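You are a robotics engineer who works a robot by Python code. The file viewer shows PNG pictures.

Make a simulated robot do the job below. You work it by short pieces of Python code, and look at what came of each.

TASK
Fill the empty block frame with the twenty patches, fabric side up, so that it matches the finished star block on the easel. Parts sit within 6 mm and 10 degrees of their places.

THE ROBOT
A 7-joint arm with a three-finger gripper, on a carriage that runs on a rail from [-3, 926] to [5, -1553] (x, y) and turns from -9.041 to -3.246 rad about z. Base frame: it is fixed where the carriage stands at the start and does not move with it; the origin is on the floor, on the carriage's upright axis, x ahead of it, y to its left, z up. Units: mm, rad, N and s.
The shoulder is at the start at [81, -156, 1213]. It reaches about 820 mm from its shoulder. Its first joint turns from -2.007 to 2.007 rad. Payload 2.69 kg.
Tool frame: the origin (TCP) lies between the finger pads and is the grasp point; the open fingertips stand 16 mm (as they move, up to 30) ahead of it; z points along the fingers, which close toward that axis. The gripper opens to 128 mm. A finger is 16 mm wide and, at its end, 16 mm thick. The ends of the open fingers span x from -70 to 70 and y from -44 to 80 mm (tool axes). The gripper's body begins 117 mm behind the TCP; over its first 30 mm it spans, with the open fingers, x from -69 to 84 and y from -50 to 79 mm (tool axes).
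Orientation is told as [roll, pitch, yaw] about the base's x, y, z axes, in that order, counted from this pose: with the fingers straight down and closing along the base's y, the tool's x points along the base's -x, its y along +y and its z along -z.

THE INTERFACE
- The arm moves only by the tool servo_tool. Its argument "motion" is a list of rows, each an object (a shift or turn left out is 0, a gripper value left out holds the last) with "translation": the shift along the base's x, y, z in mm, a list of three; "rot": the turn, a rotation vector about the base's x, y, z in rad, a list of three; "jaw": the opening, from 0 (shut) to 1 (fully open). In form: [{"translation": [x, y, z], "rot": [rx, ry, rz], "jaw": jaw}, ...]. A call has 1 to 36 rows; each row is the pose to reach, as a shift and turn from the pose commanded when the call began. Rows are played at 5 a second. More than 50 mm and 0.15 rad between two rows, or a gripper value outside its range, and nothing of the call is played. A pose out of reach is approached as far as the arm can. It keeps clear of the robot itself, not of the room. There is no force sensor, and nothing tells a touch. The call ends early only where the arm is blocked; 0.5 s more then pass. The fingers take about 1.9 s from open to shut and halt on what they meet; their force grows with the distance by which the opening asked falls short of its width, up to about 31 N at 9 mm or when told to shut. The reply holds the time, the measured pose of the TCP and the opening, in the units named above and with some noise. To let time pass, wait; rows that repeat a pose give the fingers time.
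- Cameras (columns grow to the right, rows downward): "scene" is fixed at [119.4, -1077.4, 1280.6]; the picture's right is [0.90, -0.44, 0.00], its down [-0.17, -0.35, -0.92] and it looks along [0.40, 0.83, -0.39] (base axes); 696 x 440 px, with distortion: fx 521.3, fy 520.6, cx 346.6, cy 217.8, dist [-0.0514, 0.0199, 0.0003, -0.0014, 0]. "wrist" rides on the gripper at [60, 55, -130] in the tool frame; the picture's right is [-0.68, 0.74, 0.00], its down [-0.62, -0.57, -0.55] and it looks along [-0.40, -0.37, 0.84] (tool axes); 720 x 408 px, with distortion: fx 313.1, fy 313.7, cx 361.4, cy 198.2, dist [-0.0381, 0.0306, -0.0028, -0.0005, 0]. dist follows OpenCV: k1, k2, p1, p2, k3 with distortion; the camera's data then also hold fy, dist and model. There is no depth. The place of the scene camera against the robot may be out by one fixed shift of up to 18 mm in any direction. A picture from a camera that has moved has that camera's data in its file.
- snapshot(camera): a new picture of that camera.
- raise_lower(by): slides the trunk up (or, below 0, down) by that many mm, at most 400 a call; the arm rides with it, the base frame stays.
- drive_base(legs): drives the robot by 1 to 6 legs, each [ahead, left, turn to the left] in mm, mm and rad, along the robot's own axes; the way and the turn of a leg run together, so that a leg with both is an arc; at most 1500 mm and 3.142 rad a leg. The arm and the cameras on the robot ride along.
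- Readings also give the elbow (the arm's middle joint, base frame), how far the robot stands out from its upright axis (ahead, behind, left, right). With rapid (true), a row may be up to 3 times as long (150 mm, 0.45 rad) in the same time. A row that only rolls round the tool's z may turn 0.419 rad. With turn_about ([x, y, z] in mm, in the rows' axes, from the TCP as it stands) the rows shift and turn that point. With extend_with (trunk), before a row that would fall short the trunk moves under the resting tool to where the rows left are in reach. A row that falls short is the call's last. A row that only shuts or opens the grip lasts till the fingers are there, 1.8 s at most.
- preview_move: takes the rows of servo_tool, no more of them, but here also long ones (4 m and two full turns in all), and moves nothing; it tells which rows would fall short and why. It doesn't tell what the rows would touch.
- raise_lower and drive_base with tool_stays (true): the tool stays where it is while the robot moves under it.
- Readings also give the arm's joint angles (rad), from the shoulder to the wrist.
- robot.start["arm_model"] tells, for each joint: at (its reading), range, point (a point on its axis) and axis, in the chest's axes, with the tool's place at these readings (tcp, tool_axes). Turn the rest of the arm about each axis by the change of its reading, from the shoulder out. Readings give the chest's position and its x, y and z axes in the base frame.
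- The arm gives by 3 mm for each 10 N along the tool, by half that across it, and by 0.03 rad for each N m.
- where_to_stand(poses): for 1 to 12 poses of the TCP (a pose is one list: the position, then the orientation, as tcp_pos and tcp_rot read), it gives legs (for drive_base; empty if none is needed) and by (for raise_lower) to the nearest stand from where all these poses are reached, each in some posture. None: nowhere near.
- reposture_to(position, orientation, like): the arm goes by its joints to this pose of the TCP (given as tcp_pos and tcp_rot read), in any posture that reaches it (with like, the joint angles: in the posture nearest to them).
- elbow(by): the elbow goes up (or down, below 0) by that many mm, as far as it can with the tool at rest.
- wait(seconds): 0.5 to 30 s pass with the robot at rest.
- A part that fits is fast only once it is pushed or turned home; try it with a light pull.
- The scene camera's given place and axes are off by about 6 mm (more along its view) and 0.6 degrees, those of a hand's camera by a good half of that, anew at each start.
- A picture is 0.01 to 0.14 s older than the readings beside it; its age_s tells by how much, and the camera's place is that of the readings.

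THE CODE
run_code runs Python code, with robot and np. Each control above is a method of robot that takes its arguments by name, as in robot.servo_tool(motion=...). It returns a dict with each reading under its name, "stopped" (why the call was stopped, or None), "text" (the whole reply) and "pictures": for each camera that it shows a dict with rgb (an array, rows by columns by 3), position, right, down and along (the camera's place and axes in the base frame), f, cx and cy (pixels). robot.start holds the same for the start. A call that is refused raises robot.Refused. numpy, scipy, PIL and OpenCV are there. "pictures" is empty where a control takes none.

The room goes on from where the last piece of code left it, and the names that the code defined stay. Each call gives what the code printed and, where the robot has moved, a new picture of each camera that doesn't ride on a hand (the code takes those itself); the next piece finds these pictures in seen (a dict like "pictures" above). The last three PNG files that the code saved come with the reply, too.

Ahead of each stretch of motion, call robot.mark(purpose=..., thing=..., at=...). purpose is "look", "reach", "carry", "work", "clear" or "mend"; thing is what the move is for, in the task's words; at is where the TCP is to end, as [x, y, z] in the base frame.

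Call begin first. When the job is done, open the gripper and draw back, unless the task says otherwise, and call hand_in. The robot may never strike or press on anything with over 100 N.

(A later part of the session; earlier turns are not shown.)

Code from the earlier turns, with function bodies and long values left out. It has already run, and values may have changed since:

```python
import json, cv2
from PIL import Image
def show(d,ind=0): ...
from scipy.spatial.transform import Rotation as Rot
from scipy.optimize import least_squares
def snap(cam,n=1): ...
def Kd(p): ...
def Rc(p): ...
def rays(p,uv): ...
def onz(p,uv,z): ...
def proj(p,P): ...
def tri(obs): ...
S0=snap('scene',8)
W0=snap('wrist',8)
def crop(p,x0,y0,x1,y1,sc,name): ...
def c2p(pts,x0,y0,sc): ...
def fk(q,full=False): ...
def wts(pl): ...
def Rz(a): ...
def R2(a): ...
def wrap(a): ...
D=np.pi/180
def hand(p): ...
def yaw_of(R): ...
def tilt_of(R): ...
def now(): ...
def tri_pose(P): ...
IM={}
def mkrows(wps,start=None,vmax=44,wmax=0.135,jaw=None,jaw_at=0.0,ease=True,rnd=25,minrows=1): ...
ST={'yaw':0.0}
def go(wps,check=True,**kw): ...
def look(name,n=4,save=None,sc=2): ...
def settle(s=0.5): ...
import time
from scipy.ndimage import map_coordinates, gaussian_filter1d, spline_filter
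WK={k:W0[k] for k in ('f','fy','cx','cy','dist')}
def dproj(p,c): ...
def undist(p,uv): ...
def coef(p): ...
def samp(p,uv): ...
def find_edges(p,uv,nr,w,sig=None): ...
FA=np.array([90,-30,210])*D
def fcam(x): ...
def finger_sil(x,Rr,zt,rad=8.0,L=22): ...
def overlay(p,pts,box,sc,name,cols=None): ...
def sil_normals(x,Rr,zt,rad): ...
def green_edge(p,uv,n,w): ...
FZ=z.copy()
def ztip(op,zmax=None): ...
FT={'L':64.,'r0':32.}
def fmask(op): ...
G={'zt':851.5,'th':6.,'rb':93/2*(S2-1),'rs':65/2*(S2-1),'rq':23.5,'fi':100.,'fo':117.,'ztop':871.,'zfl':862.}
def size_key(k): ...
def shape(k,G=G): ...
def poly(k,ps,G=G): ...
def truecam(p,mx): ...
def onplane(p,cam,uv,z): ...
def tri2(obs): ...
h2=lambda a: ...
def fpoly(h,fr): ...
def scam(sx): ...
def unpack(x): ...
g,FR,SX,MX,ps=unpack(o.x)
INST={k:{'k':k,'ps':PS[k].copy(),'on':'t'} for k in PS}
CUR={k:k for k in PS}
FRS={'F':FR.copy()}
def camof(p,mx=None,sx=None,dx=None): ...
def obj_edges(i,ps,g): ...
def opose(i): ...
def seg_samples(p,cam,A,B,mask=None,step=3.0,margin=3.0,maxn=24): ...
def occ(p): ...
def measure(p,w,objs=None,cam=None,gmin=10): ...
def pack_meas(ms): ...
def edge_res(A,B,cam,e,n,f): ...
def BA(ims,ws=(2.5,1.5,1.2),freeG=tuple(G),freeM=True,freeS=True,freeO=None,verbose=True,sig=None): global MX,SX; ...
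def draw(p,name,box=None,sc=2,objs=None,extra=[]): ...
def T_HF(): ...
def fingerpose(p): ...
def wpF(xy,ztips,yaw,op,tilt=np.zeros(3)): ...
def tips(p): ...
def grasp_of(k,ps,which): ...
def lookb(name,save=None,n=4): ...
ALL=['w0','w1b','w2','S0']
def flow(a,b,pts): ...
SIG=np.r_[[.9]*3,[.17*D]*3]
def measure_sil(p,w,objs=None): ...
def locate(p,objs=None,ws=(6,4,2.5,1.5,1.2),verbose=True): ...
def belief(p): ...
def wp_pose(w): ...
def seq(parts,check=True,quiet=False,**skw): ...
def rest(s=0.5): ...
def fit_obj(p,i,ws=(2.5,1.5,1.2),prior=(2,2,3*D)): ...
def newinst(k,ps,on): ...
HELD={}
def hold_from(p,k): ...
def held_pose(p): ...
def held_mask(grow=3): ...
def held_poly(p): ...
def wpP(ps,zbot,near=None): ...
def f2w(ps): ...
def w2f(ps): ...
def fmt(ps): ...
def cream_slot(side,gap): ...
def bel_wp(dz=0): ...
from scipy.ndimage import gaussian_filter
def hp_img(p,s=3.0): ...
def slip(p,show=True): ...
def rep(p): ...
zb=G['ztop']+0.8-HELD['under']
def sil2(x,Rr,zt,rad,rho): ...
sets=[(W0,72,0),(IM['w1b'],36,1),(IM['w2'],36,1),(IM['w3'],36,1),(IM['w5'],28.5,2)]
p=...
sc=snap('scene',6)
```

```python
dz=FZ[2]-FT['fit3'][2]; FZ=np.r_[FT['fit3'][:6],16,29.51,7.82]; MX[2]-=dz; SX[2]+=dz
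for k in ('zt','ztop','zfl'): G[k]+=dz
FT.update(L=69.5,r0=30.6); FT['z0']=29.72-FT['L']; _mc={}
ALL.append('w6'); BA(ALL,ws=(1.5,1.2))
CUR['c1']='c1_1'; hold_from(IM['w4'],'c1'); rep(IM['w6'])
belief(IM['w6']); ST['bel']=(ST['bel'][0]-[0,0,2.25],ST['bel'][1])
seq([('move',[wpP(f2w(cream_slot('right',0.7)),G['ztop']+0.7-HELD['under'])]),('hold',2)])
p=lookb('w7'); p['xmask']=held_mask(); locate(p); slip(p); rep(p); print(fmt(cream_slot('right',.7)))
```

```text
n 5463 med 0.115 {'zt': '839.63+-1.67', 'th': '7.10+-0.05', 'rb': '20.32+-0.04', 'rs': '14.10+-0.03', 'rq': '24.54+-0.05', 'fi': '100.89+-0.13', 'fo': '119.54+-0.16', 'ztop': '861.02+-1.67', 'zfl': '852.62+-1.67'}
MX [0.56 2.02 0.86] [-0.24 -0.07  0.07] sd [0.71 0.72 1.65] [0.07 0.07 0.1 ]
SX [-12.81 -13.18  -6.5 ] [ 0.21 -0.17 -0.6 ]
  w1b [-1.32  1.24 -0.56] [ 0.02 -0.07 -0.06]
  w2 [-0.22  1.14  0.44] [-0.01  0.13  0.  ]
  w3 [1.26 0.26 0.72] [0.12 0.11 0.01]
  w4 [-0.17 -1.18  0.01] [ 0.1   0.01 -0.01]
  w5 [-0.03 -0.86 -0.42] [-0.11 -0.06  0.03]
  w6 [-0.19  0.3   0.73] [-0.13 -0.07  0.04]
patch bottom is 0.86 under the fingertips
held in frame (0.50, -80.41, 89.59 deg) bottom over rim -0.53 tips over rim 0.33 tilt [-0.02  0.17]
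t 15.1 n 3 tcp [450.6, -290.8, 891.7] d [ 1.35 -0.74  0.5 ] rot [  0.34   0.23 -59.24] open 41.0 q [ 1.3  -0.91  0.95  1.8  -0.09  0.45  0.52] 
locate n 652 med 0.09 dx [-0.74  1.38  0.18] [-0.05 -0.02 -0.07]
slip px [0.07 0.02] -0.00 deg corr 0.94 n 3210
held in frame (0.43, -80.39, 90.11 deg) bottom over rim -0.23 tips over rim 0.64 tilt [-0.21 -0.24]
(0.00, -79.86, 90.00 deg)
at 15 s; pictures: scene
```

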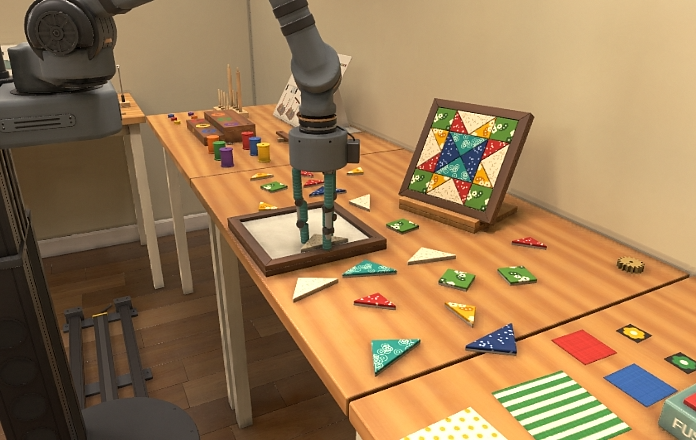

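```python
belief(IM['w7'])
seq([('move',[wpP(f2w(cream_slot('right',0.9)),G['ztop']+0.8-HELD['under'])]),('hold',2)])
p=lookb('w8'); p['xmask']=held_mask(); locate(p); slip(p); ps=rep(p); print(fmt(cream_slot('right',.9)))
gap=G['fi']-G['rb']+ps[1]; print('gap',gap)
if gap>0.45:
    belief(p); robot.mark(purpose='clear',thing='cream patch',at=[float(v) for v in ST['bel'][0]])
    seq([('jaw',50),('hold',1)])
    i=newinst('c1',f2w(ps),'f'); q=lookb('w9'); locate(q,[j for j in q['inst'] if j!=i]); fit_obj(q,i); print(fmt(w2f(opose(i))))
    draw(q,'a.png',(150,60,600,270),4); crop(snap('scene',6),285,205,355,265,18,'b.png')
```

```text
t 15.8 n 3 tcp [450.2, -290.2, 893.7] d [ 0.95 -0.34  2.4 ] rot [ -0.06  -0.17 -59.3 ] open 41.0 q [ 1.29 -0.92  0.95  1.81 -0.12  0.44  0.55] 
locate n 651 med 0.09 dx [-0.03  1.63 -1.08] [-0.04  0.03  0.02]
slip px [0.07 0.04] -0.01 deg corr 0.95 n 3210
held in frame (-0.14, -78.94, 90.08 deg) bottom over rim 0.90 tips over rim 1.76 tilt [-0.04  0.21]
(0.00, -79.66, 90.00 deg)
gap 1.6235624488776494
t 16.6 n 2 tcp [450.2, -290.3, 893.6] d [ 1.12 -1.24  1.34] rot [ -0.06  -0.06 -59.3 ] open 49.3 q [ 1.29 -0.91  0.95  1.81 -0.12  0.44  0.55] 
locate n 642 med 0.10 dx [-0.02  1.43 -1.15] [-0.01  0.03  0.03]
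fit c1_2 moved [ 0.54 -0.23] 0.54 deg n 58 med 0.06 sd [0.14 0.09] 0.27
(0.39, -79.18, 90.62 deg)
at 17 s; pictures: scene, a.png, b.png
```

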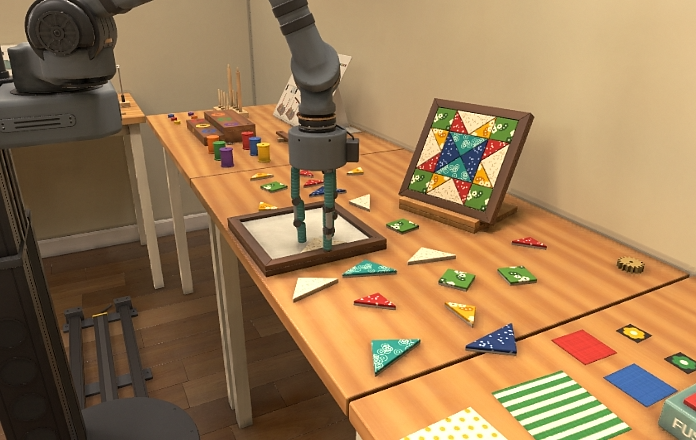

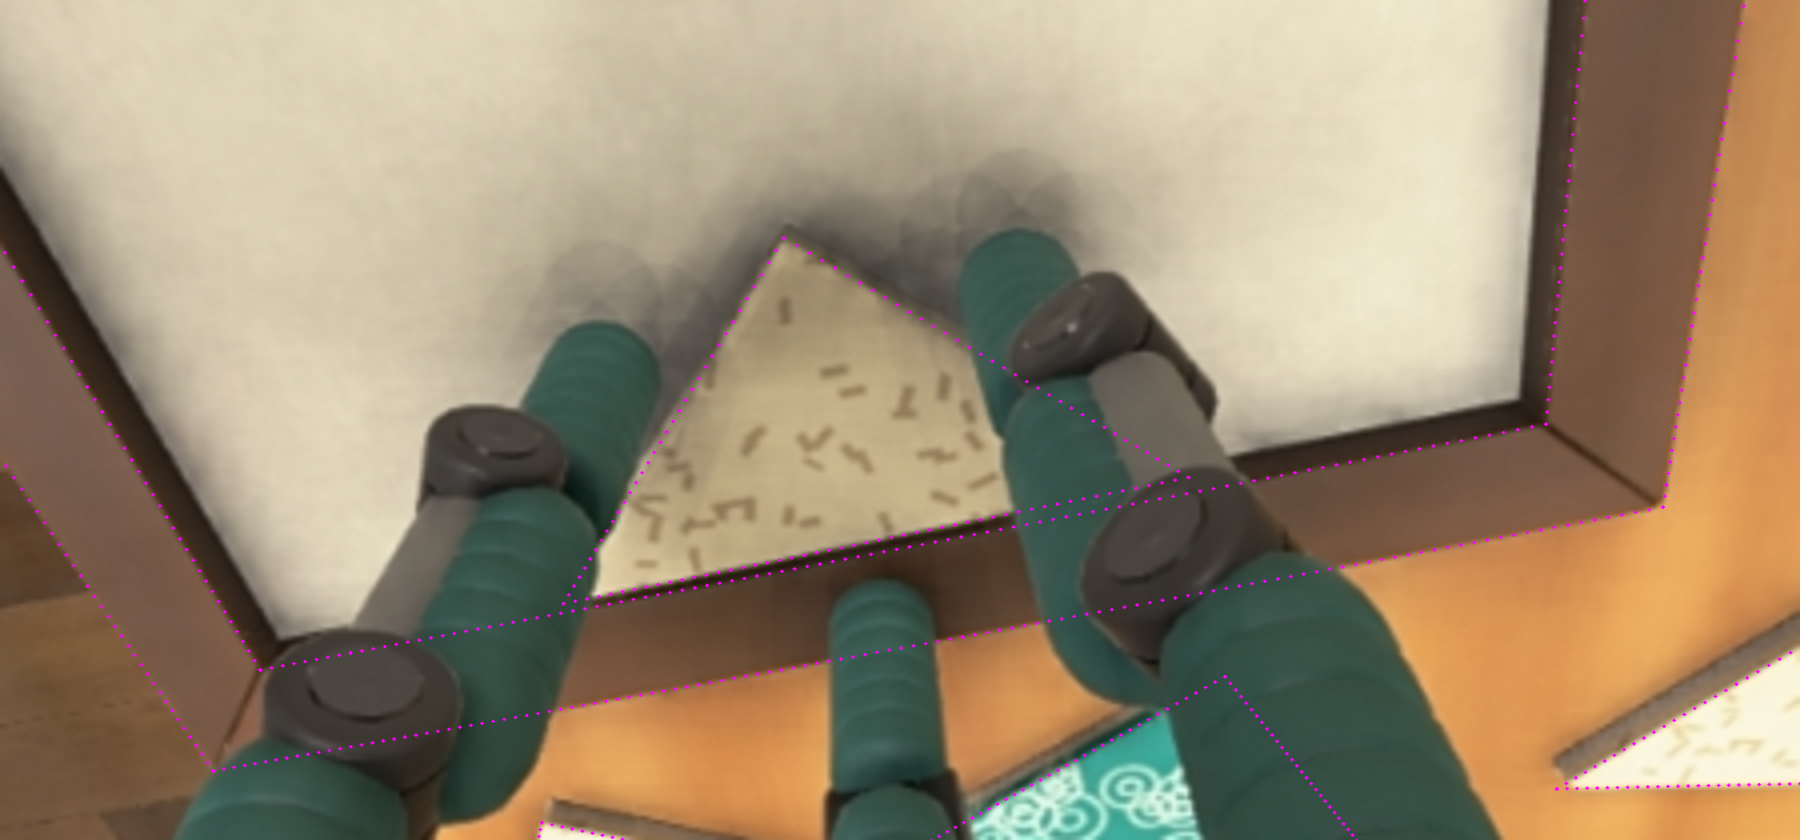

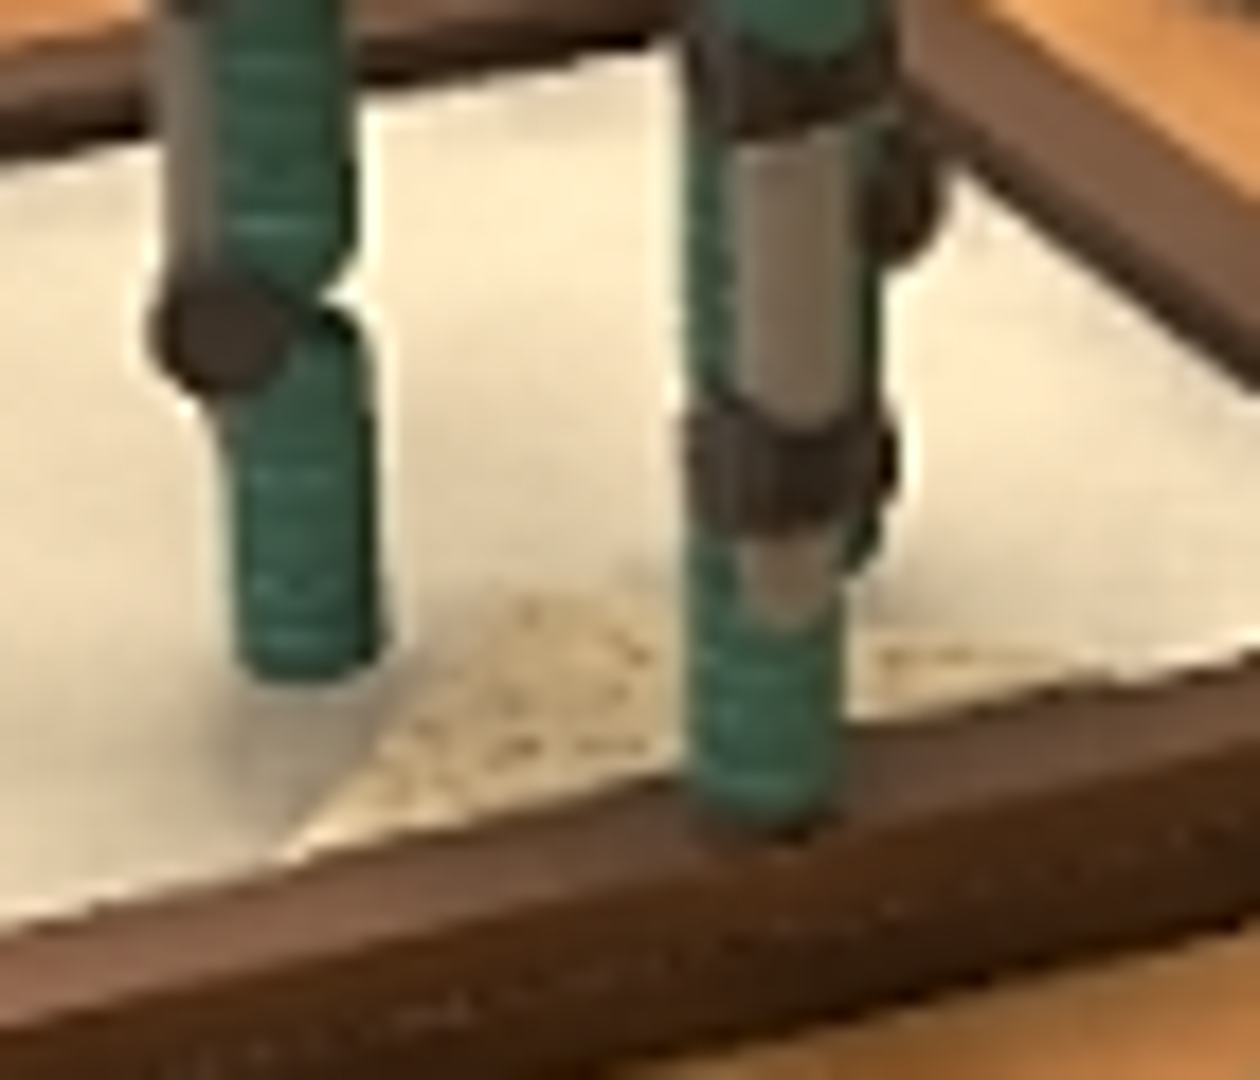

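```python
ALL+=['w8','w9']
def rectify(p,origin,ex,ey,half,res=.25):
    s=np.arange(-half,half+1e-6,res); X,Y=np.meshgrid(s,-s); P=origin+X[...,None]*ex+Y[...,None]*ey
    cam=camof(p); C=(P-cam[0])@cam[1]; ok=(C[...,2]>20)&(np.hypot(C[...,0],C[...,1])<1.5*C[...,2]); C[~ok]=[0,0,1]; uv=dproj(p,C); H,W=p['rgb'].shape[:2]
    ok&=(uv[...,0]>0)&(uv[...,0]<W-1)&(uv[...,1]>0)&(uv[...,1]<H-1)
    im=cv2.remap(p['rgb'],uv[...,0].astype(np.float32),uv[...,1].astype(np.float32),cv2.INTER_CUBIC); im[~ok]=0
    return im,ok,uv
def ztop_of(i): return (G['zt'] if INST[i]['on']=='t' else G['zfl'])+G['th']
def rect_inst(p,i,half=30,res=.25):
    ps=opose(i); R=Rz(ps[2]); return rectify(p,np.r_[ps[:2],ztop_of(i)],-R[:,1],R[:,0],half,res)   # picture's up = the patch's +x
row=[rect_inst(IM[n],i,30,.2)[0] for n,i in (('w2','g1'),('S0','g1'),('S0','g2'),('S0','g3'),('S0','g4'))]
src=c2p([(376,155),(936,249),(695,886),(165,733)],385,85,7).astype(np.float32)
E=cv2.warpPerspective(S0['rgb'],cv2.getPerspectiveTransform(src,np.float32([(0,0),(600,0),(600,600),(0,600)])),(601,601),flags=cv2.INTER_CUBIC)
top=np.hstack(row); bot=np.zeros((601,top.shape[1],3),np.uint8); bot[:,:601]=E; Image.fromarray(np.vstack([top,bot])).save('a.png')
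print({k:round(opose(k)[2]/D,1) for k in ('g1','g2','g3','g4')})
```

```text
{'g1': np.float64(17.1), 'g2': np.float64(11.0), 'g3': np.float64(34.3), 'g4': np.float64(-15.0)}
at 17 s; pictures: a.png
```

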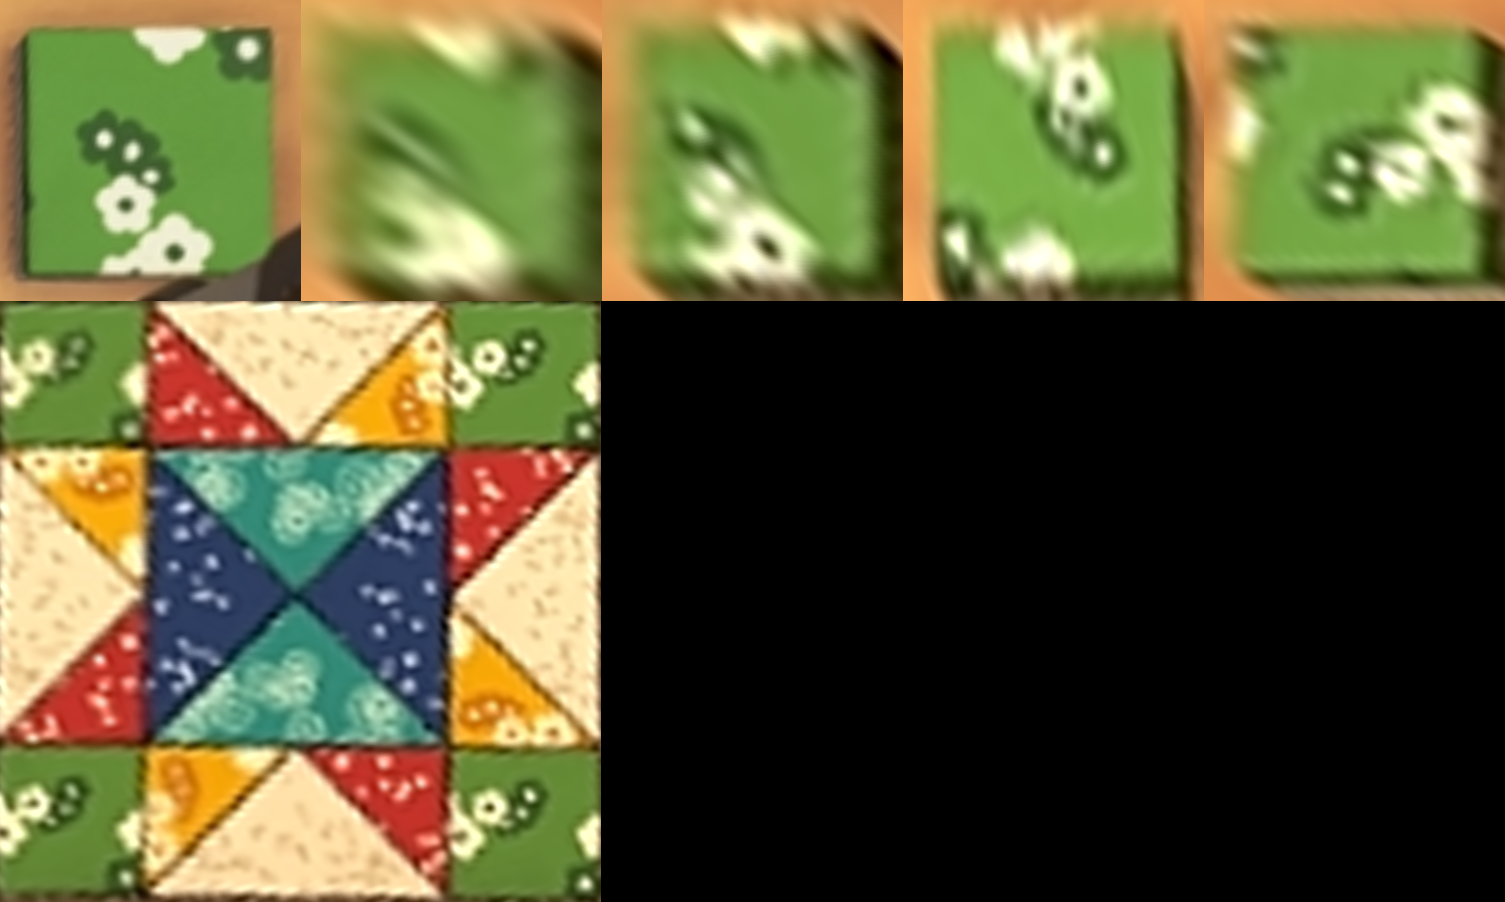

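```python
for k,a in (('g1',90),('g2',90),('g3',-90),('g4',180)): INST[k]['ps'][2]=wrap(INST[k]['ps'][2]+a*D)
RES=.4; HALF=52; NG=int(round(2*HALF/RES))+1
_s=np.linspace(-HALF,HALF,NG); GX,GY=np.meshgrid(_s,_s)      # patch coordinates
def inside(k,m):
    V=shape(k); ok=np.ones(GX.shape,bool)
    for j in range(len(V)):
        d=V[(j+1)%len(V)]-V[j]; n=np.array([d[1],-d[0]])/np.linalg.norm(d); ok&=(GX-V[j,0])*n[0]+(GY-V[j,1])*n[1]<-m
    return ok
def grab(p,k,O,R,mask,marg=1.0):
    """O,R: patch top pose in the camera frame -> log picture in patch coordinates"""
    C=O+GX[...,None]*R[:,0]+GY[...,None]*R[:,1]; ok=(C[...,2]>20)&(np.hypot(C[...,0],C[...,1])<1.45*C[...,2]); C[~ok]=[0,0,1]; uv=dproj(p,C).astype(np.float32); H,W=p['rgb'].shape[:2]
    ok&=(uv[...,0]>2)&(uv[...,0]<W-3)&(uv[...,1]>2)&(uv[...,1]<H-3)
    ok&=cv2.remap(mask,uv[...,0],uv[...,1],cv2.INTER_NEAREST)==0
    c=NG//2; Jm=np.array([uv[c,c+5]-uv[c,c-5],uv[c+5,c]-uv[c-5,c]])/(10*RES); sv=np.linalg.svd(Jm)[1]; mmpx=1/max(sv[1],1e-3)
    ok&=inside(k,marg+1.2*mmpx)
    im=np.log(np.maximum(cv2.remap(p['rgb'].astype(np.float32),uv[...,0],uv[...,1],cv2.INTER_CUBIC),0)+25)
    return im,ok,mmpx
def mblur(im,ok,s):
    w=cv2.GaussianBlur(ok.astype(np.float32),(0,0),s/RES); return cv2.GaussianBlur(im*ok[...,None],(0,0),s/RES)/np.maximum(w,1e-4)[...,None]
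def band(im,ok,s=.6): return (mblur(im,ok,s)-mblur(im,ok,2.5)).astype(np.float32)
def in_cam(p,i,ps=None):
    cam=camof(p); ps=opose(i) if ps is None else ps; return cam[1].T@(np.r_[ps[:2],ztop_of(i)]-cam[0]),cam[1].T@Rz(ps[2])
TPL={}
def build_templates(ims):
    acc={}
    for nm in ims:
        p=IM[nm]
        if p['f']>400: continue
        for i in p['inst']:
            if i[0]=='F' or INST[i]['on']!='t' or i in p.get('skip',()): continue
            k=INST[i]['k']; O,R=in_cam(p,i)
            if O[2]<30 or np.hypot(O[0],O[1])>1.3*O[2]: continue
            im,ok,mm=grab(p,k,O,R,occ(p),marg=0.0)
            if ok.sum()<500 or mm>2.2: continue
            acc.setdefault(k[0],[]).append((mm,im,ok))
    for t,l in acc.items():
        l.sort(key=lambda a:a[0]); S=np.zeros((NG,NG,3),np.float32); W=np.zeros((NG,NG),np.float32)
        for mm,im,ok in l[:14]:
            if W.any():
                both=ok&(W>0)
                if both.sum()<200: continue
                im=im+mblur(S/np.maximum(W,1e-9)[...,None]-im,both,8)
            w=cv2.GaussianBlur(cv2.erode(ok.astype(np.uint8),np.ones((3,3),np.uint8)).astype(np.float32),(0,0),1.5)*ok/mm**5; S+=im*w[...,None]; W+=w
        TPL[t]=(S/np.maximum(W,1e-9)[...,None],W>1e-3,l[0][0])
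def tex_align(p,k,O,R,mask,search=0.0,angs=(0,)):
    """planar correction (dx,dy,dphi in patch coordinates) that aligns the print"""
    T,Tok,tmm=TPL[k[0]]; tot=np.zeros(3)
    def at(x): return O+R[:,:2]@x[:2],R@Rz(x[2])
    if search>0:
        best=(-1,None); n=int(search/RES); Tb=band(T,Tok,.8)*Tok[...,None]
        for a in angs:
            im,ok,mm=grab(p,k,*at(np.array([0,0,a*D])),mask,marg=1.5)
            if ok.sum()<500: return None
            B=band(im,ok,.8)*ok[...,None]; Bp=cv2.copyMakeBorder(B,n,n,n,n,cv2.BORDER_CONSTANT); okp=cv2.copyMakeBorder(ok.astype(np.float32),n,n,n,n,cv2.BORDER_CONSTANT)
            num=cv2.matchTemplate(Bp,Tb,cv2.TM_CCORR); d1=cv2.matchTemplate(okp,(Tb**2).sum(-1),cv2.TM_CCORR)
            cc=num/np.sqrt(np.maximum(d1,1e-6)*(B**2).sum()); v,u=np.unravel_index(cc.argmax(),cc.shape)
            if cc[v,u]>best[0]: best=(cc[v,u],np.r_[R2(a*D)@(np.array([u-n,v-n])*RES),a*D])
        tot=best[1]
    for it in range(8):
        im,ok,mm=grab(p,k,*at(tot),mask); ok&=Tok
        if ok.sum()<500 or mm>2.5: return None
        s=max(.55,.6*mm,.6*tmm); A=band(T,ok,np.sqrt(s*s+max(0,.35*(mm**2-tmm**2)))); B=band(im,ok,np.sqrt(s*s+max(0,.35*(tmm**2-mm**2))))
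        e=cv2.erode(ok.astype(np.uint8),np.ones((5,5),np.uint8))>0
        if e.sum()<300: return None
        a=A[e];b=B[e]; gain=np.sqrt((a*a).sum(0)/np.maximum((b*b).sum(0),1e-9)); B=B*gain.astype(np.float32); b=B[e]
        gy,gx=np.gradient((A+B)/2,RES,axis=(0,1)); gx=gx[e];gy=gy[e]
        J=np.stack([gx,gy,-gx*GY[e][:,None]+gy*GX[e][:,None]],-1).reshape(-1,3); r=(a-b).ravel(); w=1/(1+(r/(2*r.std()+1e-6))**2)
        Hs=J.T@(J*w[:,None]); d=np.linalg.solve(Hs+np.diag([1e-3,1e-3,1]),J.T@(w*r))
        tot=np.r_[tot[:2]+R2(tot[2])@d[:2],tot[2]+d[2]]
        if abs(d[:2]).max()<.01 and abs(d[2])<2e-4: break
    cc=(a*b).sum()/np.sqrt((a*a).sum()*(b*b).sum())
    wg=(gx**2+gy**2).sum(1); Q=np.c_[GX[e],GY[e]]; m=(Q*wg[:,None]).sum(0)/wg.sum(); Cv=((Q-m).T*wg)@(Q-m)/wg.sum(); ev,V=np.linalg.eigh(Cv)
    L=np.vstack([m+sg*np.sqrt(2*ev[j])*V[:,j] for j in (0,1) for sg in (1,-1)])
    return dict(d=tot,cc=cc,L=L,mm=mm,area=e.sum()*RES**2,pose=at(tot))
build_templates(ALL)
vis=lambda t:np.where(TPL[t][1][...,None],np.clip(np.exp(TPL[t][0])-25,0,255),0).astype(np.uint8)[::-1]
Image.fromarray(np.hstack([vis(t) for t in TPL])).save('a.png'); print({t:round(TPL[t][2],2) for t in TPL})
for nm in ('w2','w3','w4','w5','w9'):
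    p=IM[nm]
    for i in p['inst']:
        if i[0]=='F' or i[0] not in TPL: continue
        O,R=in_cam(p,i)
        if O[2]<30 or np.hypot(O[0],O[1])>1.3*O[2]: continue
        o=tex_align(p,i,O,R,occ(p))
        if o: print(nm,i,fmt(o['d']),'cc %.2f mm %.2f area %d'%(o['cc'],o['mm'],o['area']))
```

```text
{'c': np.float32(0.63), 'y': np.float32(0.49), 'r': np.float32(0.89), 'b': np.float32(1.36), 'g': np.float32(0.81), 't': np.float32(1.07)}
w2 y1 (-0.01, 0.12, -0.27 deg) cc 1.00 mm 0.69 area 270
w2 r1 (-0.29, 0.67, -0.20 deg) cc 0.99 mm 0.90 area 706
w2 r2 (0.20, -0.16, 0.27 deg) cc 0.99 mm 1.14 area 676
w2 g1 (0.20, 0.04, 0.03 deg) cc 0.99 mm 0.95 area 1794
w2 c1 (0.14, -0.07, -0.03 deg) cc 0.97 mm 0.76 area 1569
w2 b1 (-0.17, 0.11, 0.02 deg) cc 0.99 mm 1.42 area 1618
w2 c2 (-0.49, 1.49, 0.09 deg) cc 0.91 mm 2.00 area 645
w2 y4 (-0.35, 1.51, -0.99 deg) cc 0.97 mm 1.38 area 197
w3 y1 (-0.01, 0.04, 0.02 deg) cc 1.00 mm 0.53 area 630
w3 r2 (-0.10, -0.49, 0.16 deg) cc 0.99 mm 1.04 area 676
w3 g1 (-0.03, -0.02, 0.04 deg) cc 1.00 mm 0.84 area 1215
w3 c1 (-0.02, 0.04, -0.05 deg) cc 0.98 mm 0.65 area 1568
w3 b1 (-0.40, -0.21, 0.07 deg) cc 0.99 mm 1.38 area 1610
w3 c2 (-0.68, 1.55, -0.28 deg) cc 0.92 mm 2.06 area 775
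w4 y1 (0.02, -0.04, 0.04 deg) cc 1.00 mm 0.49 area 659
w4 r2 (-0.14, -0.62, 0.21 deg) cc 0.99 mm 1.01 area 696
w4 g1 (-0.13, -0.07, -0.01 deg) cc 1.00 mm 0.81 area 1763
w4 c1_1 (-0.02, 0.06, 0.11 deg) cc 0.99 mm 0.63 area 1135
w4 b1 (-0.49, -0.28, 0.08 deg) cc 0.99 mm 1.37 area 1632
w4 c2 (-0.65, 1.50, -0.05 deg) cc 0.91 mm 2.06 area 1117
w4 y4 (-1.81, 1.16, -6.08 deg) cc 0.95 mm 1.40 area 98
w5 c3 (-0.15, 0.98, -0.13 deg) cc 0.92 mm 1.23 area 1626
w5 t1 (-0.10, -0.05, -0.19 deg) cc 0.99 mm 1.08 area 197
w5 c4 (-0.17, -1.06, -0.13 deg) cc 0.94 mm 1.13 area 1664
w5 g3 (2.48, 0.15, -0.10 deg) cc 0.98 mm 1.64 area 1697
w5 g4 (-1.22, 1.71, -0.06 deg) cc 0.97 mm 1.79 area 1532
w5 r4 (-0.25, -0.70, 0.77 deg) cc 0.98 mm 1.66 area 427
w9 c1_2 (-0.00, 0.27, -0.10 deg) cc 0.96 mm 0.65 area 1453
w9 c3 (-0.16, 0.91, -0.16 deg) cc 0.92 mm 1.23 area 1649
w9 t1 (0.00, 0.00, -0.00 deg) cc 1.00 mm 1.08 area 378
w9 c4 (-0.19, -1.06, -0.14 deg) cc 0.94 mm 1.12 area 1664
w9 g3 (2.49, 0.13, 0.27 deg) cc 0.98 mm 1.63 area 1585
w9 g4 (-1.16, 1.63, -0.02 deg) cc 0.97 mm 1.78 area 1549
w9 r4 (-0.13, -0.73, 0.60 deg) cc 0.98 mm 1.65 area 379
at 17 s; pictures: a.png
```

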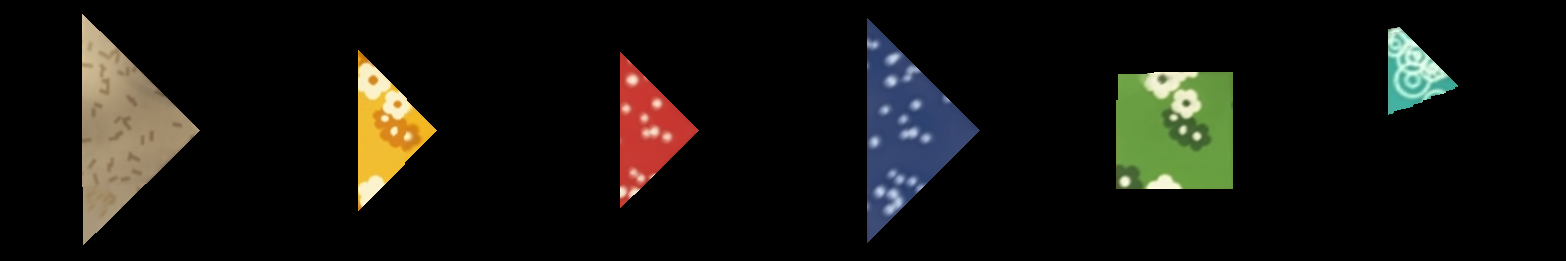

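```python
draw(IM['w5'],'a.png',(660,30,720,100),14); draw(IM['w5'],'b.png',(530,275,720,355),9); draw(IM['w4'],'c.png',(470,150,720,345),6)
```

```text
at 17 s; pictures: a.png, b.png, c.png
```

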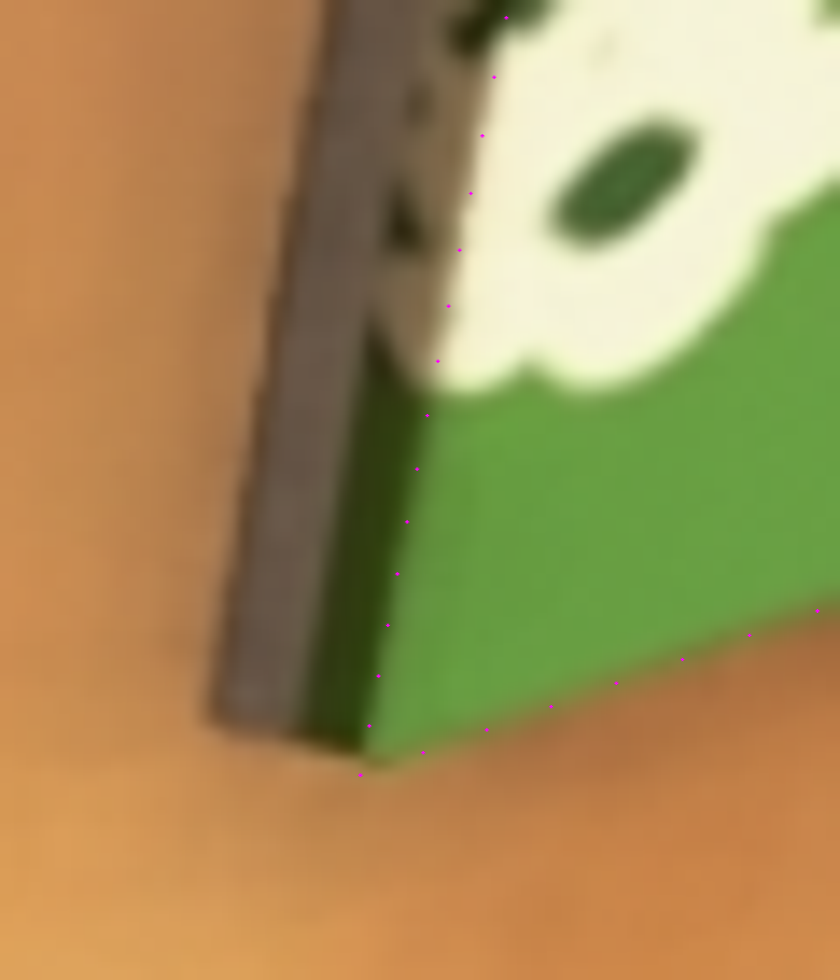

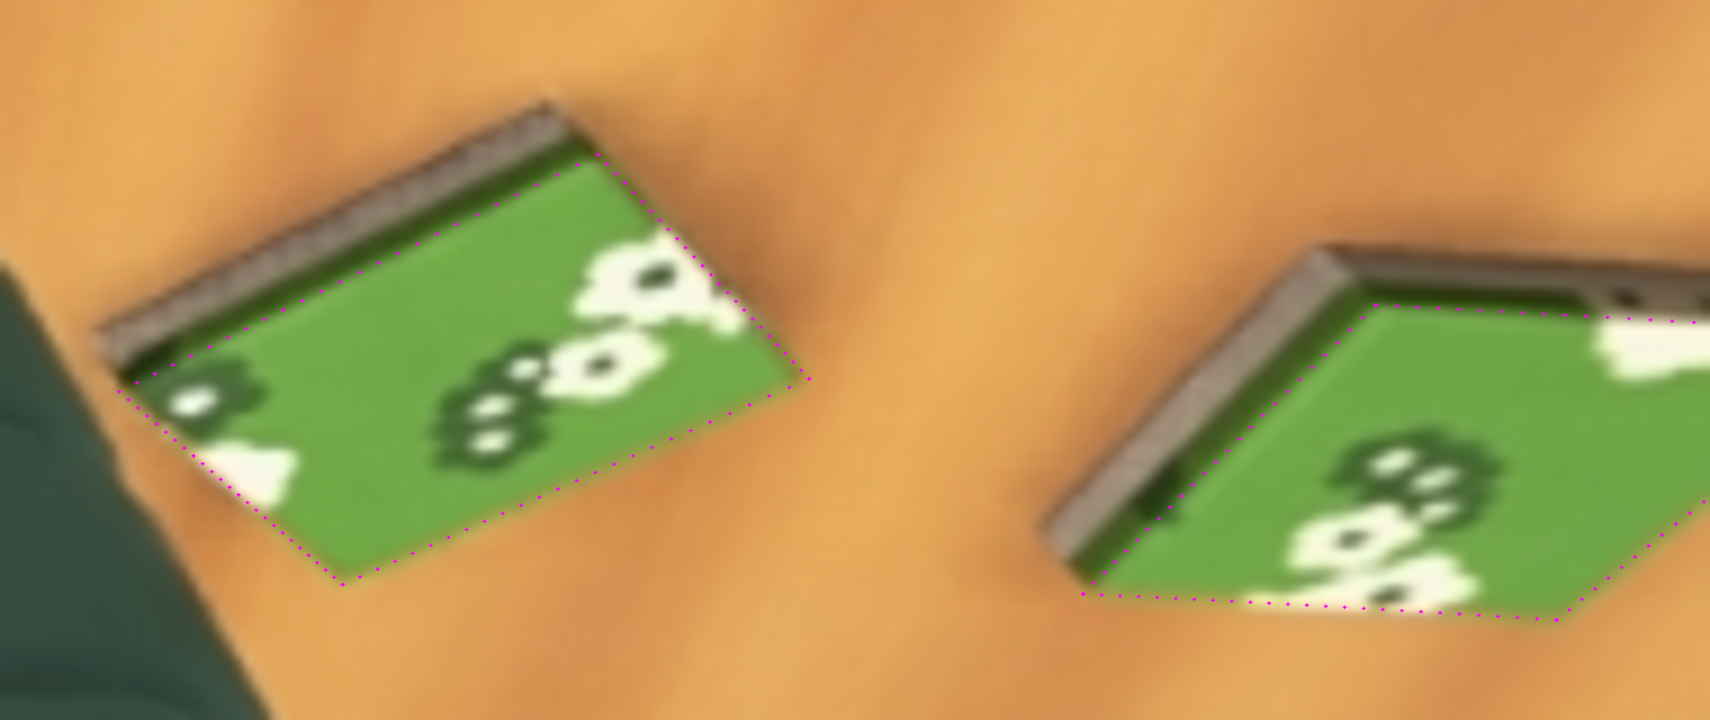

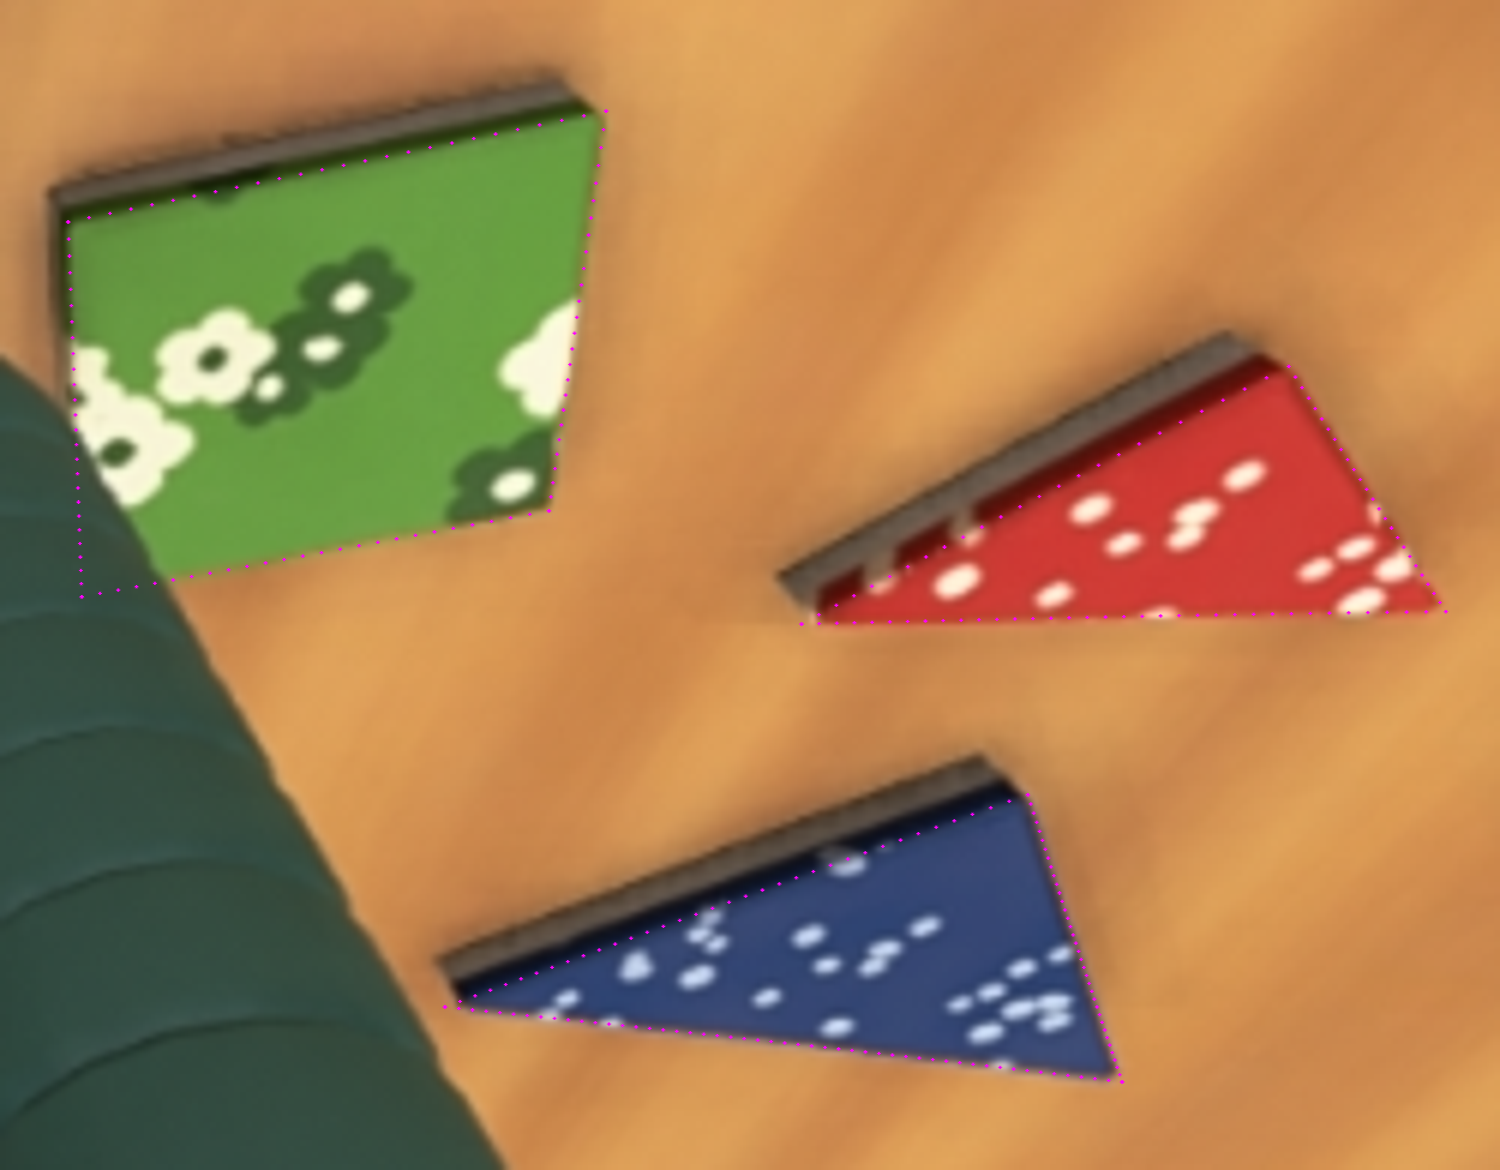

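```python
TX=[1.0]
def ztop_of(i): return (G['zt'] if INST[i]['on']=='t' else G['zfl'])+G['th']+TX[0]
def tex_all(ims,show=False):
    out=[]
    for nm in ims:
        p=IM[nm]
        if p['f']>400: continue
        for i in p['inst']:
            if i[0]=='F' or i[0] not in TPL: continue
            O,R=in_cam(p,i)
            if O[2]<30 or np.hypot(O[0],O[1])>1.3*O[2]: continue
            o=tex_align(p,i,O,R,occ(p))
            if o and o['area']>400:
                out.append(np.linalg.norm(o['d'][:2])/o['mm'])
                if show: print(nm,i,fmt(o['d']),'cc %.2f mm %.2f area %d'%(o['cc'],o['mm'],o['area']))
    return np.array(out)
for tx in (0.6,0.9,1.2,1.5):
    TX[0]=tx; build_templates(ALL); e=tex_all(['w1b','w2','w4','w5']); print(tx,np.sqrt((e**2).mean()).round(3),np.median(e).round(3))
```

```text
0.6 0.392 0.303
0.9 0.291 0.152
1.2 0.312 0.179
1.5 0.44 0.262
at 17 s; pictures: none, as the robot has not moved
```

```python
from scipy.optimize._numdiff import approx_derivative, group_columns
TX[0]=1.0; build_templates(ALL)
def hull_mask(p,i,grow=2):
    cam=camof(p); A,_=obj_edges(i,opose(i),G); C=(A-cam[0])@cam[1]; m=np.zeros(p['rgb'].shape[:2],np.uint8)
    s=np.linspace(0,1,8)[:,None,None]; C=(C*s+np.roll(C,1,0)*(1-s)).reshape(-1,3); C=C[(C[:,2]>20)&(np.hypot(C[:,0],C[:,1])<1.7*C[:,2])]
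    if len(C)>2: cv2.fillConvexPoly(m,cv2.convexHull(dproj(p,C).round().astype(np.int32)),1)
    return cv2.dilate(m,np.ones((2*grow+1,)*2,np.uint8))
def meas_edges(p,w,sil=False,skip=()):
    tb=[i for i in p['inst'] if i[0]!='F' and INST[i]['on']=='t' and i not in skip]; pl=[i for i in p['inst'] if i[0]!='F' and INST[i]['on']=='f']
    fn=measure_sil if sil else measure
    ms=fn(p,w,tb) if tb else []
    keep=p.get('xmask'); m=np.zeros(p['rgb'].shape[:2],np.uint8) if keep is None else keep.copy()
    for i in pl: m|=hull_mask(p,i,4)
    p['xmask']=m
    try: ms+=fn(p,w,[i for i in p['inst'] if i[0]=='F'])
    finally:
        if keep is None: del p['xmask']
        else: p['xmask']=keep
    return pack_meas(ms)
def meas_tex(p,search=0,new=(),show=False):
    out={}
    if p['f']>400: return out
    mask=occ(p)
    for i in p['inst']:
        if i[0]=='F' or i[0] not in TPL: continue
        O,R=in_cam(p,i)
        if O[2]<30 or np.hypot(O[0],O[1])>1.4*O[2]: continue
        o=tex_align(p,i,O,R,mask,search=(5 if i in new else search),angs=((-4,-2,0,2,4) if i in new else (0,)))
        if o and show: print('  tex',i,fmt(o['d']),'cc %.2f mm %.2f area %d'%(o['cc'],o['mm'],o['area']))
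        if not o or o['cc']<.8 or o['area']<150 or o['mm']>1.8: continue
        C=o['pose'][0]+o['L']@o['pose'][1][:,:2].T
        out[i]=(o['L'],C[:,:2]/C[:,2:],4*min(1,np.sqrt(o['area']/800))*min(1,np.sqrt(o['mm']/TPL[i[0]][2])))
    return out
def solve(ims,freeO=None,freeG=(),freeM=False,freeS=False,fs=.35,verbose=False,iters=5,oprior=(3,3,3*D)):
    global MX,SX
    objs=sorted({i for nm in ims for i in list(IM[nm]['M'])+list(IM[nm]['T'])}); fo=[i for i in objs if freeO is None or i in freeO]
    wr=[nm for nm in ims if IM[nm]['f']<400]; ix={};x0=[]
    def add(key,v): ix[key]=slice(len(x0),len(x0)+len(v)); x0.extend(v)
    add('G',[G[k] for k in freeG]); add('M',list(MX) if freeM else []); add('S',list(SX) if freeS else [])
    for i in fo: add(i,list(opose(i)))
    for nm in wr: add('@'+nm,list(IM[nm]['dx']))
    x0=np.array(x0); blocks=[(nm,i,t) for nm in ims for t in 'MT' for i in IM[nm][t]]
    def state(x):
        g=dict(G); g.update(zip(freeG,x[ix['G']])); return g,(x[ix['M']] if freeM else MX),(x[ix['S']] if freeS else SX)
    def data(x,split=False):
        g,mx,sx=state(x); cams={nm:camof(IM[nm],mx,sx,x[ix['@'+nm]] if nm in wr else None) for nm in ims}
        ps={i:(x[ix[i]] if i in ix else opose(i)) for i in objs}; E={i:obj_edges(i,ps[i],g) for i in objs}; r=[]
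        for nm,i,t in blocks:
            m=IM[nm][t][i]; cam=cams[nm]
            if t=='M': r.append(edge_res(*E[i],cam,m[0],m[1],IM[nm]['f'])*m[2])
            else:
                C=(np.c_[m[0]@R2(ps[i][2]).T+ps[i][:2],np.full(4,E[i][0][0,2]+TX[0])]-cam[0])@cam[1]; r.append(((C[:,:2]/C[:,2:]-m[1])*IM[nm]['f']*m[2]).ravel())
        return r if split else np.concatenate(r)
    sz=[len(r) for r in data(x0,True)]; spar=np.zeros((len(blocks),len(x0)),np.int8); FS=np.concatenate([np.full(n,fs if b[2]=='M' else fs*5) for n,b in zip(sz,blocks)])
    for j,(nm,i,t) in enumerate(blocks):
        for key in ('G','M' if nm in wr else 'S',i,'@'+nm):
            if key in ix: spar[j,ix[key]]=1
    from scipy.sparse import csr_matrix
    sb=csr_matrix(spar); grp=group_columns(sb); spar=sb[np.repeat(np.arange(len(blocks)),sz)].tocsc()
    pm=x0.copy(); pw=np.zeros(len(x0)); pw[ix['G']]=1/5.
    if freeM: pm[ix['M']]=FZ[:6]; pw[ix['M']]=1/np.r_[[2.]*3,[.5*D]*3]
    if freeS: pw[ix['S']]=1/np.r_[[20.]*3,[1*D]*3]
    for i in fo: pw[ix[i]]=1/np.array(oprior)
    for nm in wr: pm[ix['@'+nm]]=0; pw[ix['@'+nm]]=1/SIG
    x=x0.copy()
    for it in range(iters):
        r=data(x); J=approx_derivative(data,x,f0=r,method='2-point',abs_step=1e-5,sparsity=(spar,grp)); Wt=1/(1+(r/(FS*(3 if it==0 else 1)))**2)/.36
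        Hs=(J.T@J.multiply(Wt[:,None])).toarray()+np.diag(pw**2); x=x-np.linalg.solve(Hs,J.T@(Wt*r)+pw**2*(x-pm))
    rs=data(x,True); g,mx,sx=state(x); MX=mx.copy();SX=sx.copy(); G.update({k:float(v) for k,v in g.items()})
    for i in fo: opose(i)[:]=x[ix[i]]
    for nm in wr: IM[nm]['dx']=x[ix['@'+nm]].copy()
    sd=np.sqrt(np.diag(np.linalg.inv(Hs)))
    if verbose:
        print('n',sum(sz),'edge med %.3f'%np.median(abs(np.concatenate([r for r,b in zip(rs,blocks) if b[2]=='M']))),{k:round(G[k],2) for k in freeG})
        if freeM: print('MX',MX[:3],MX[3:]/D,'dx sd',np.std([IM[nm]['dx'] for nm in wr],0)/np.r_[1,1,1,D,D,D])
    return {b:np.sqrt((r**2).mean())/(1 if b[2]=='M' else IM[b[0]]['T'][b[1]][2]) for r,b in zip(rs,blocks)},{k:sd[v] for k,v in ix.items()}
def register(nm,new=(),show=False):
    """locate a new picture; 'new' are instances whose pose is still uncertain"""
    p=IM[nm]; p['T']={}
    for w in (6,4):
        p['M']=meas_edges(p,w,True,new)
        if p['M']: solve([nm],freeO=[],fs=.25*w)
    p['T']=meas_tex(p,3,new); p['M']=meas_edges(p,2.5,True,new); solve([nm],freeO=new,fs=.6)
    for w in (1.5,1.2):
        p['T']=meas_tex(p,0,show=show and w==1.2); p['M']=meas_edges(p,w); rs,sd=solve([nm],freeO=new)
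    e=[v for b,v in rs.items() if b[2]=='M']
    print('reg',nm,'edges',sum(len(m[0]) for m in p['M'].values()),'rms %.2f'%(np.median(e) if e else -1),'tex',{b[1]:round(float(v),2) for b,v in rs.items() if b[2]=='T'},'dx',p['dx'][:3],p['dx'][3:]/D)
    return p
def remeasure(ims):
    for nm in ims: IM[nm]['T']=meas_tex(IM[nm]); IM[nm]['M']=meas_edges(IM[nm],1.3)
def full(ims=None): return solve(ims or ALL,None,tuple(G),True,True,verbose=True,iters=3)
t0=time.time()
for _ in range(2): remeasure(ALL); full(); build_templates(ALL)
print(time.time()-t0, fmt(FRS['F']), fmt(w2f(opose('c1_2'))))
IM['w9']['dx']=np.zeros(6); register('w9',new=['c1_2'],show=True); print(fmt(w2f(opose('c1_2'))))
```

```text
n 7169 edge med 0.119 {'zt': 839.74, 'th': 7.09, 'rb': 20.33, 'rs': 14.09, 'rq': 24.53, 'fi': 100.94, 'fo': 119.56, 'ztop': 861.26, 'zfl': 852.78}
MX [0.92 2.06 0.97] [-0.24 -0.07  0.08] dx sd [0.57 1.02 0.71 0.05 0.08 0.03]
n 7173 edge med 0.121 {'zt': 839.79, 'th': 7.09, 'rb': 20.33, 'rs': 14.08, 'rq': 24.54, 'fi': 100.96, 'fo': 119.58, 'ztop': 861.32, 'zfl': 852.84}
MX [0.94 1.94 0.91] [-0.24 -0.08  0.08] dx sd [0.56 1.01 0.7  0.05 0.08 0.03]
34.99984550476074 (447.88, -210.50, 0.80 deg) (0.17, -79.21, 90.50 deg)
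  tex c1_2 (-0.00, 0.00, -0.00 deg) cc 0.96 mm 0.64 area 1453
  tex g2 (0.07, 0.01, 0.25 deg) cc 0.99 mm 0.59 area 189
  tex c3 (0.07, 0.02, -0.17 deg) cc 0.93 mm 1.23 area 1648
  tex t1 (0.00, 0.00, -0.01 deg) cc 1.00 mm 1.08 area 377
  tex c4 (0.07, 0.03, -0.06 deg) cc 0.95 mm 1.12 area 1664
  tex g3 (0.01, -0.02, 0.03 deg) cc 0.99 mm 1.62 area 1563
  tex g4 (-0.00, -0.01, -0.12 deg) cc 0.97 mm 1.77 area 1527
  tex r4 (0.09, -0.01, 0.22 deg) cc 0.99 mm 1.65 area 382
reg w9 edges 649 rms 0.20 tex {'c1_2': 0.0, 'g2': 0.05, 'c3': 0.08, 't1': 0.0, 'c4': 0.05, 'g3': 0.01, 'g4': 0.02, 'r4': 0.07} dx [-0.02  0.96 -0.74] [0.04 0.01 0.02]
(0.17, -79.21, 90.50 deg)
at 17 s; pictures: none, as the robot has not moved
```

```python
CNT=[10]; ERR=[]
def shot(held=False,new=(),show=False):
    nm='w%d'%CNT[0]; CNT[0]+=1; p=lookb(nm); p['name']=nm; p['cmd']=ST['bel']
    if held: p['xmask']=held_mask()
    register(nm,new,show); ALL.append(nm); h0,R0=ST['bel']; belief(p); h1,R1=ST['bel']
    ERR.append((nm,h1-h0,Rot.from_matrix(R1@R0.T).as_rotvec()/D)); print('   reach error',*ERR[-1][1:]); return p
def sq_grasp(ps,side,which):
    """two fingers pinch opposite sides; the free finger ('which') stands off side 'side' (0..3 from the print's up)"""
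    Rr=(G['rq']+8)/np.cos(30*D); a=ps[2]+side*np.pi/2
    return ps[:2]+Rr/2*np.array([np.cos(a),np.sin(a)]), wrap(a-(90+120*which)*D), 2*(Rr-8)
JOB={}
def gpose():
    k=JOB['k']; ps=opose(CUR[k])
    if k[0]=='g':
        xy,yw,wd=sq_grasp(ps,JOB['side'],JOB['which'])
    else: xy,yw,wd=grasp_of(k,ps,JOB['which'])
    return xy,JOB['yaw']+wrap(yw-JOB['yaw']),wd
ZG=3.0
def reach(k,which,yaw,side=None,thing='patch',lift=True,zt=None,via=()):
    JOB.clear(); JOB.update(k=k,which=which,side=side,yaw=yaw*D,thing=thing)
    xy,yw,wd=gpose(); assert abs(yw-yaw*D)<12*D,(yw/D,yaw)
    end=wpF(xy,G['zt']+ZG,yw,wd); robot.mark(purpose='reach',thing=thing,at=[float(v) for v in end[0]])
    wps=list(via)+[wpF(xy,G['ztop']+22,yw,wd),wpF(xy,G['zt']+ZG+8,yw,wd)]
    seq([('move',wps,dict(rnd=14,op=wd+13)),('move',[end]),('hold',2)])
    p=shot(new=[CUR[k]]); grip_report(p); return p
def grip_report(p):
    xy,yw,wd=gpose(); t,y,tl=tips(p); z=t[2]+ztip(p['opening'])-ztip(wd)-G['zt']
    JOB['off']=(t[:2]-xy,wrap(y-yw)/D,z); print('tips off by',t[:2]-xy,'yaw %.2f'%(wrap(y-yw)/D),'over table %.2f'%z,'tilt',tl/D)
def keep_tilt(w):
    """same place, but leave the present small tilt as it is"""
    b=bel_wp(); R1=wp_pose(w)[1]; R2_=wp_pose((w[0],w[1],b[2]))[1]; tip=np.array([0,0,30.])
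    return (w[0]+R1@tip-R2_@tip,w[1],b[2])
def close(force=False,sq=5):
    k=JOB['k']; xy,yw,wd=gpose(); o,dy,z=JOB['off']; parts=[]
    if force or np.linalg.norm(o)>2.2 or abs(dy)>2 or not 1.9<z<3.9: parts=[('move',[keep_tilt(wpF(xy,G['zt']+ZG,yw,wd))]),('hold',1)]
    seq(parts+[('jaw',wd-sq),('hold',1)])
    i=newinst(k,opose(CUR[k]),'t'); old=opose(i).copy(); p=shot(new=[i]); print('patch moved',fmt(opose(i)-old),'width',ST['r']['opening'],'expected %.1f'%wd)
    JOB['wd']=wd; hold_from(p,k); return p
def clear(dz=22):
    b=bel_wp(dz); robot.mark(purpose='clear',thing=JOB.get('thing','patch'),at=[float(v) for v in b[0]]); seq([('move',[b],dict(minrows=2))])
belief(IM['w9']); JOB['thing']='cream patch'
clear()
p=reach('c2',2,1.4,thing='cream patch'); draw(p,'a.png')
```

```text
t 17.4 n 2 tcp [449.7, -291.0, 914.7] d [ 0.54 -1.15  0.14] rot [  0.06  -0.17 -59.19] open 49.3 q [ 1.29 -0.91  0.89  1.83 -0.13  0.49  0.53] 
t 20.0 n 13 tcp [640.6, -96.8, 872.7] d [ 2.4  -0.54  0.38] rot [-0.06  0.29  0.69] open 54.9 q [ 0.7  -0.71  1.22  1.21 -0.22  0.84 -0.22] 
reg w10 edges 477 rms 0.44 tex {'b1': 0.75, 'c2': 0.0, 'c4': 0.1} dx [-1.54  0.87 -0.68] [-0.04 -0.01  0.12]
   reach error [ 1.59 -0.66 -0.27] [-0.28  0.19 -0.13]
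tips off by [ 1.4  -0.62] yaw 0.05 over table 2.73 tilt [-0.19 -0.28]
at 20 s; pictures: scene, a.png
```

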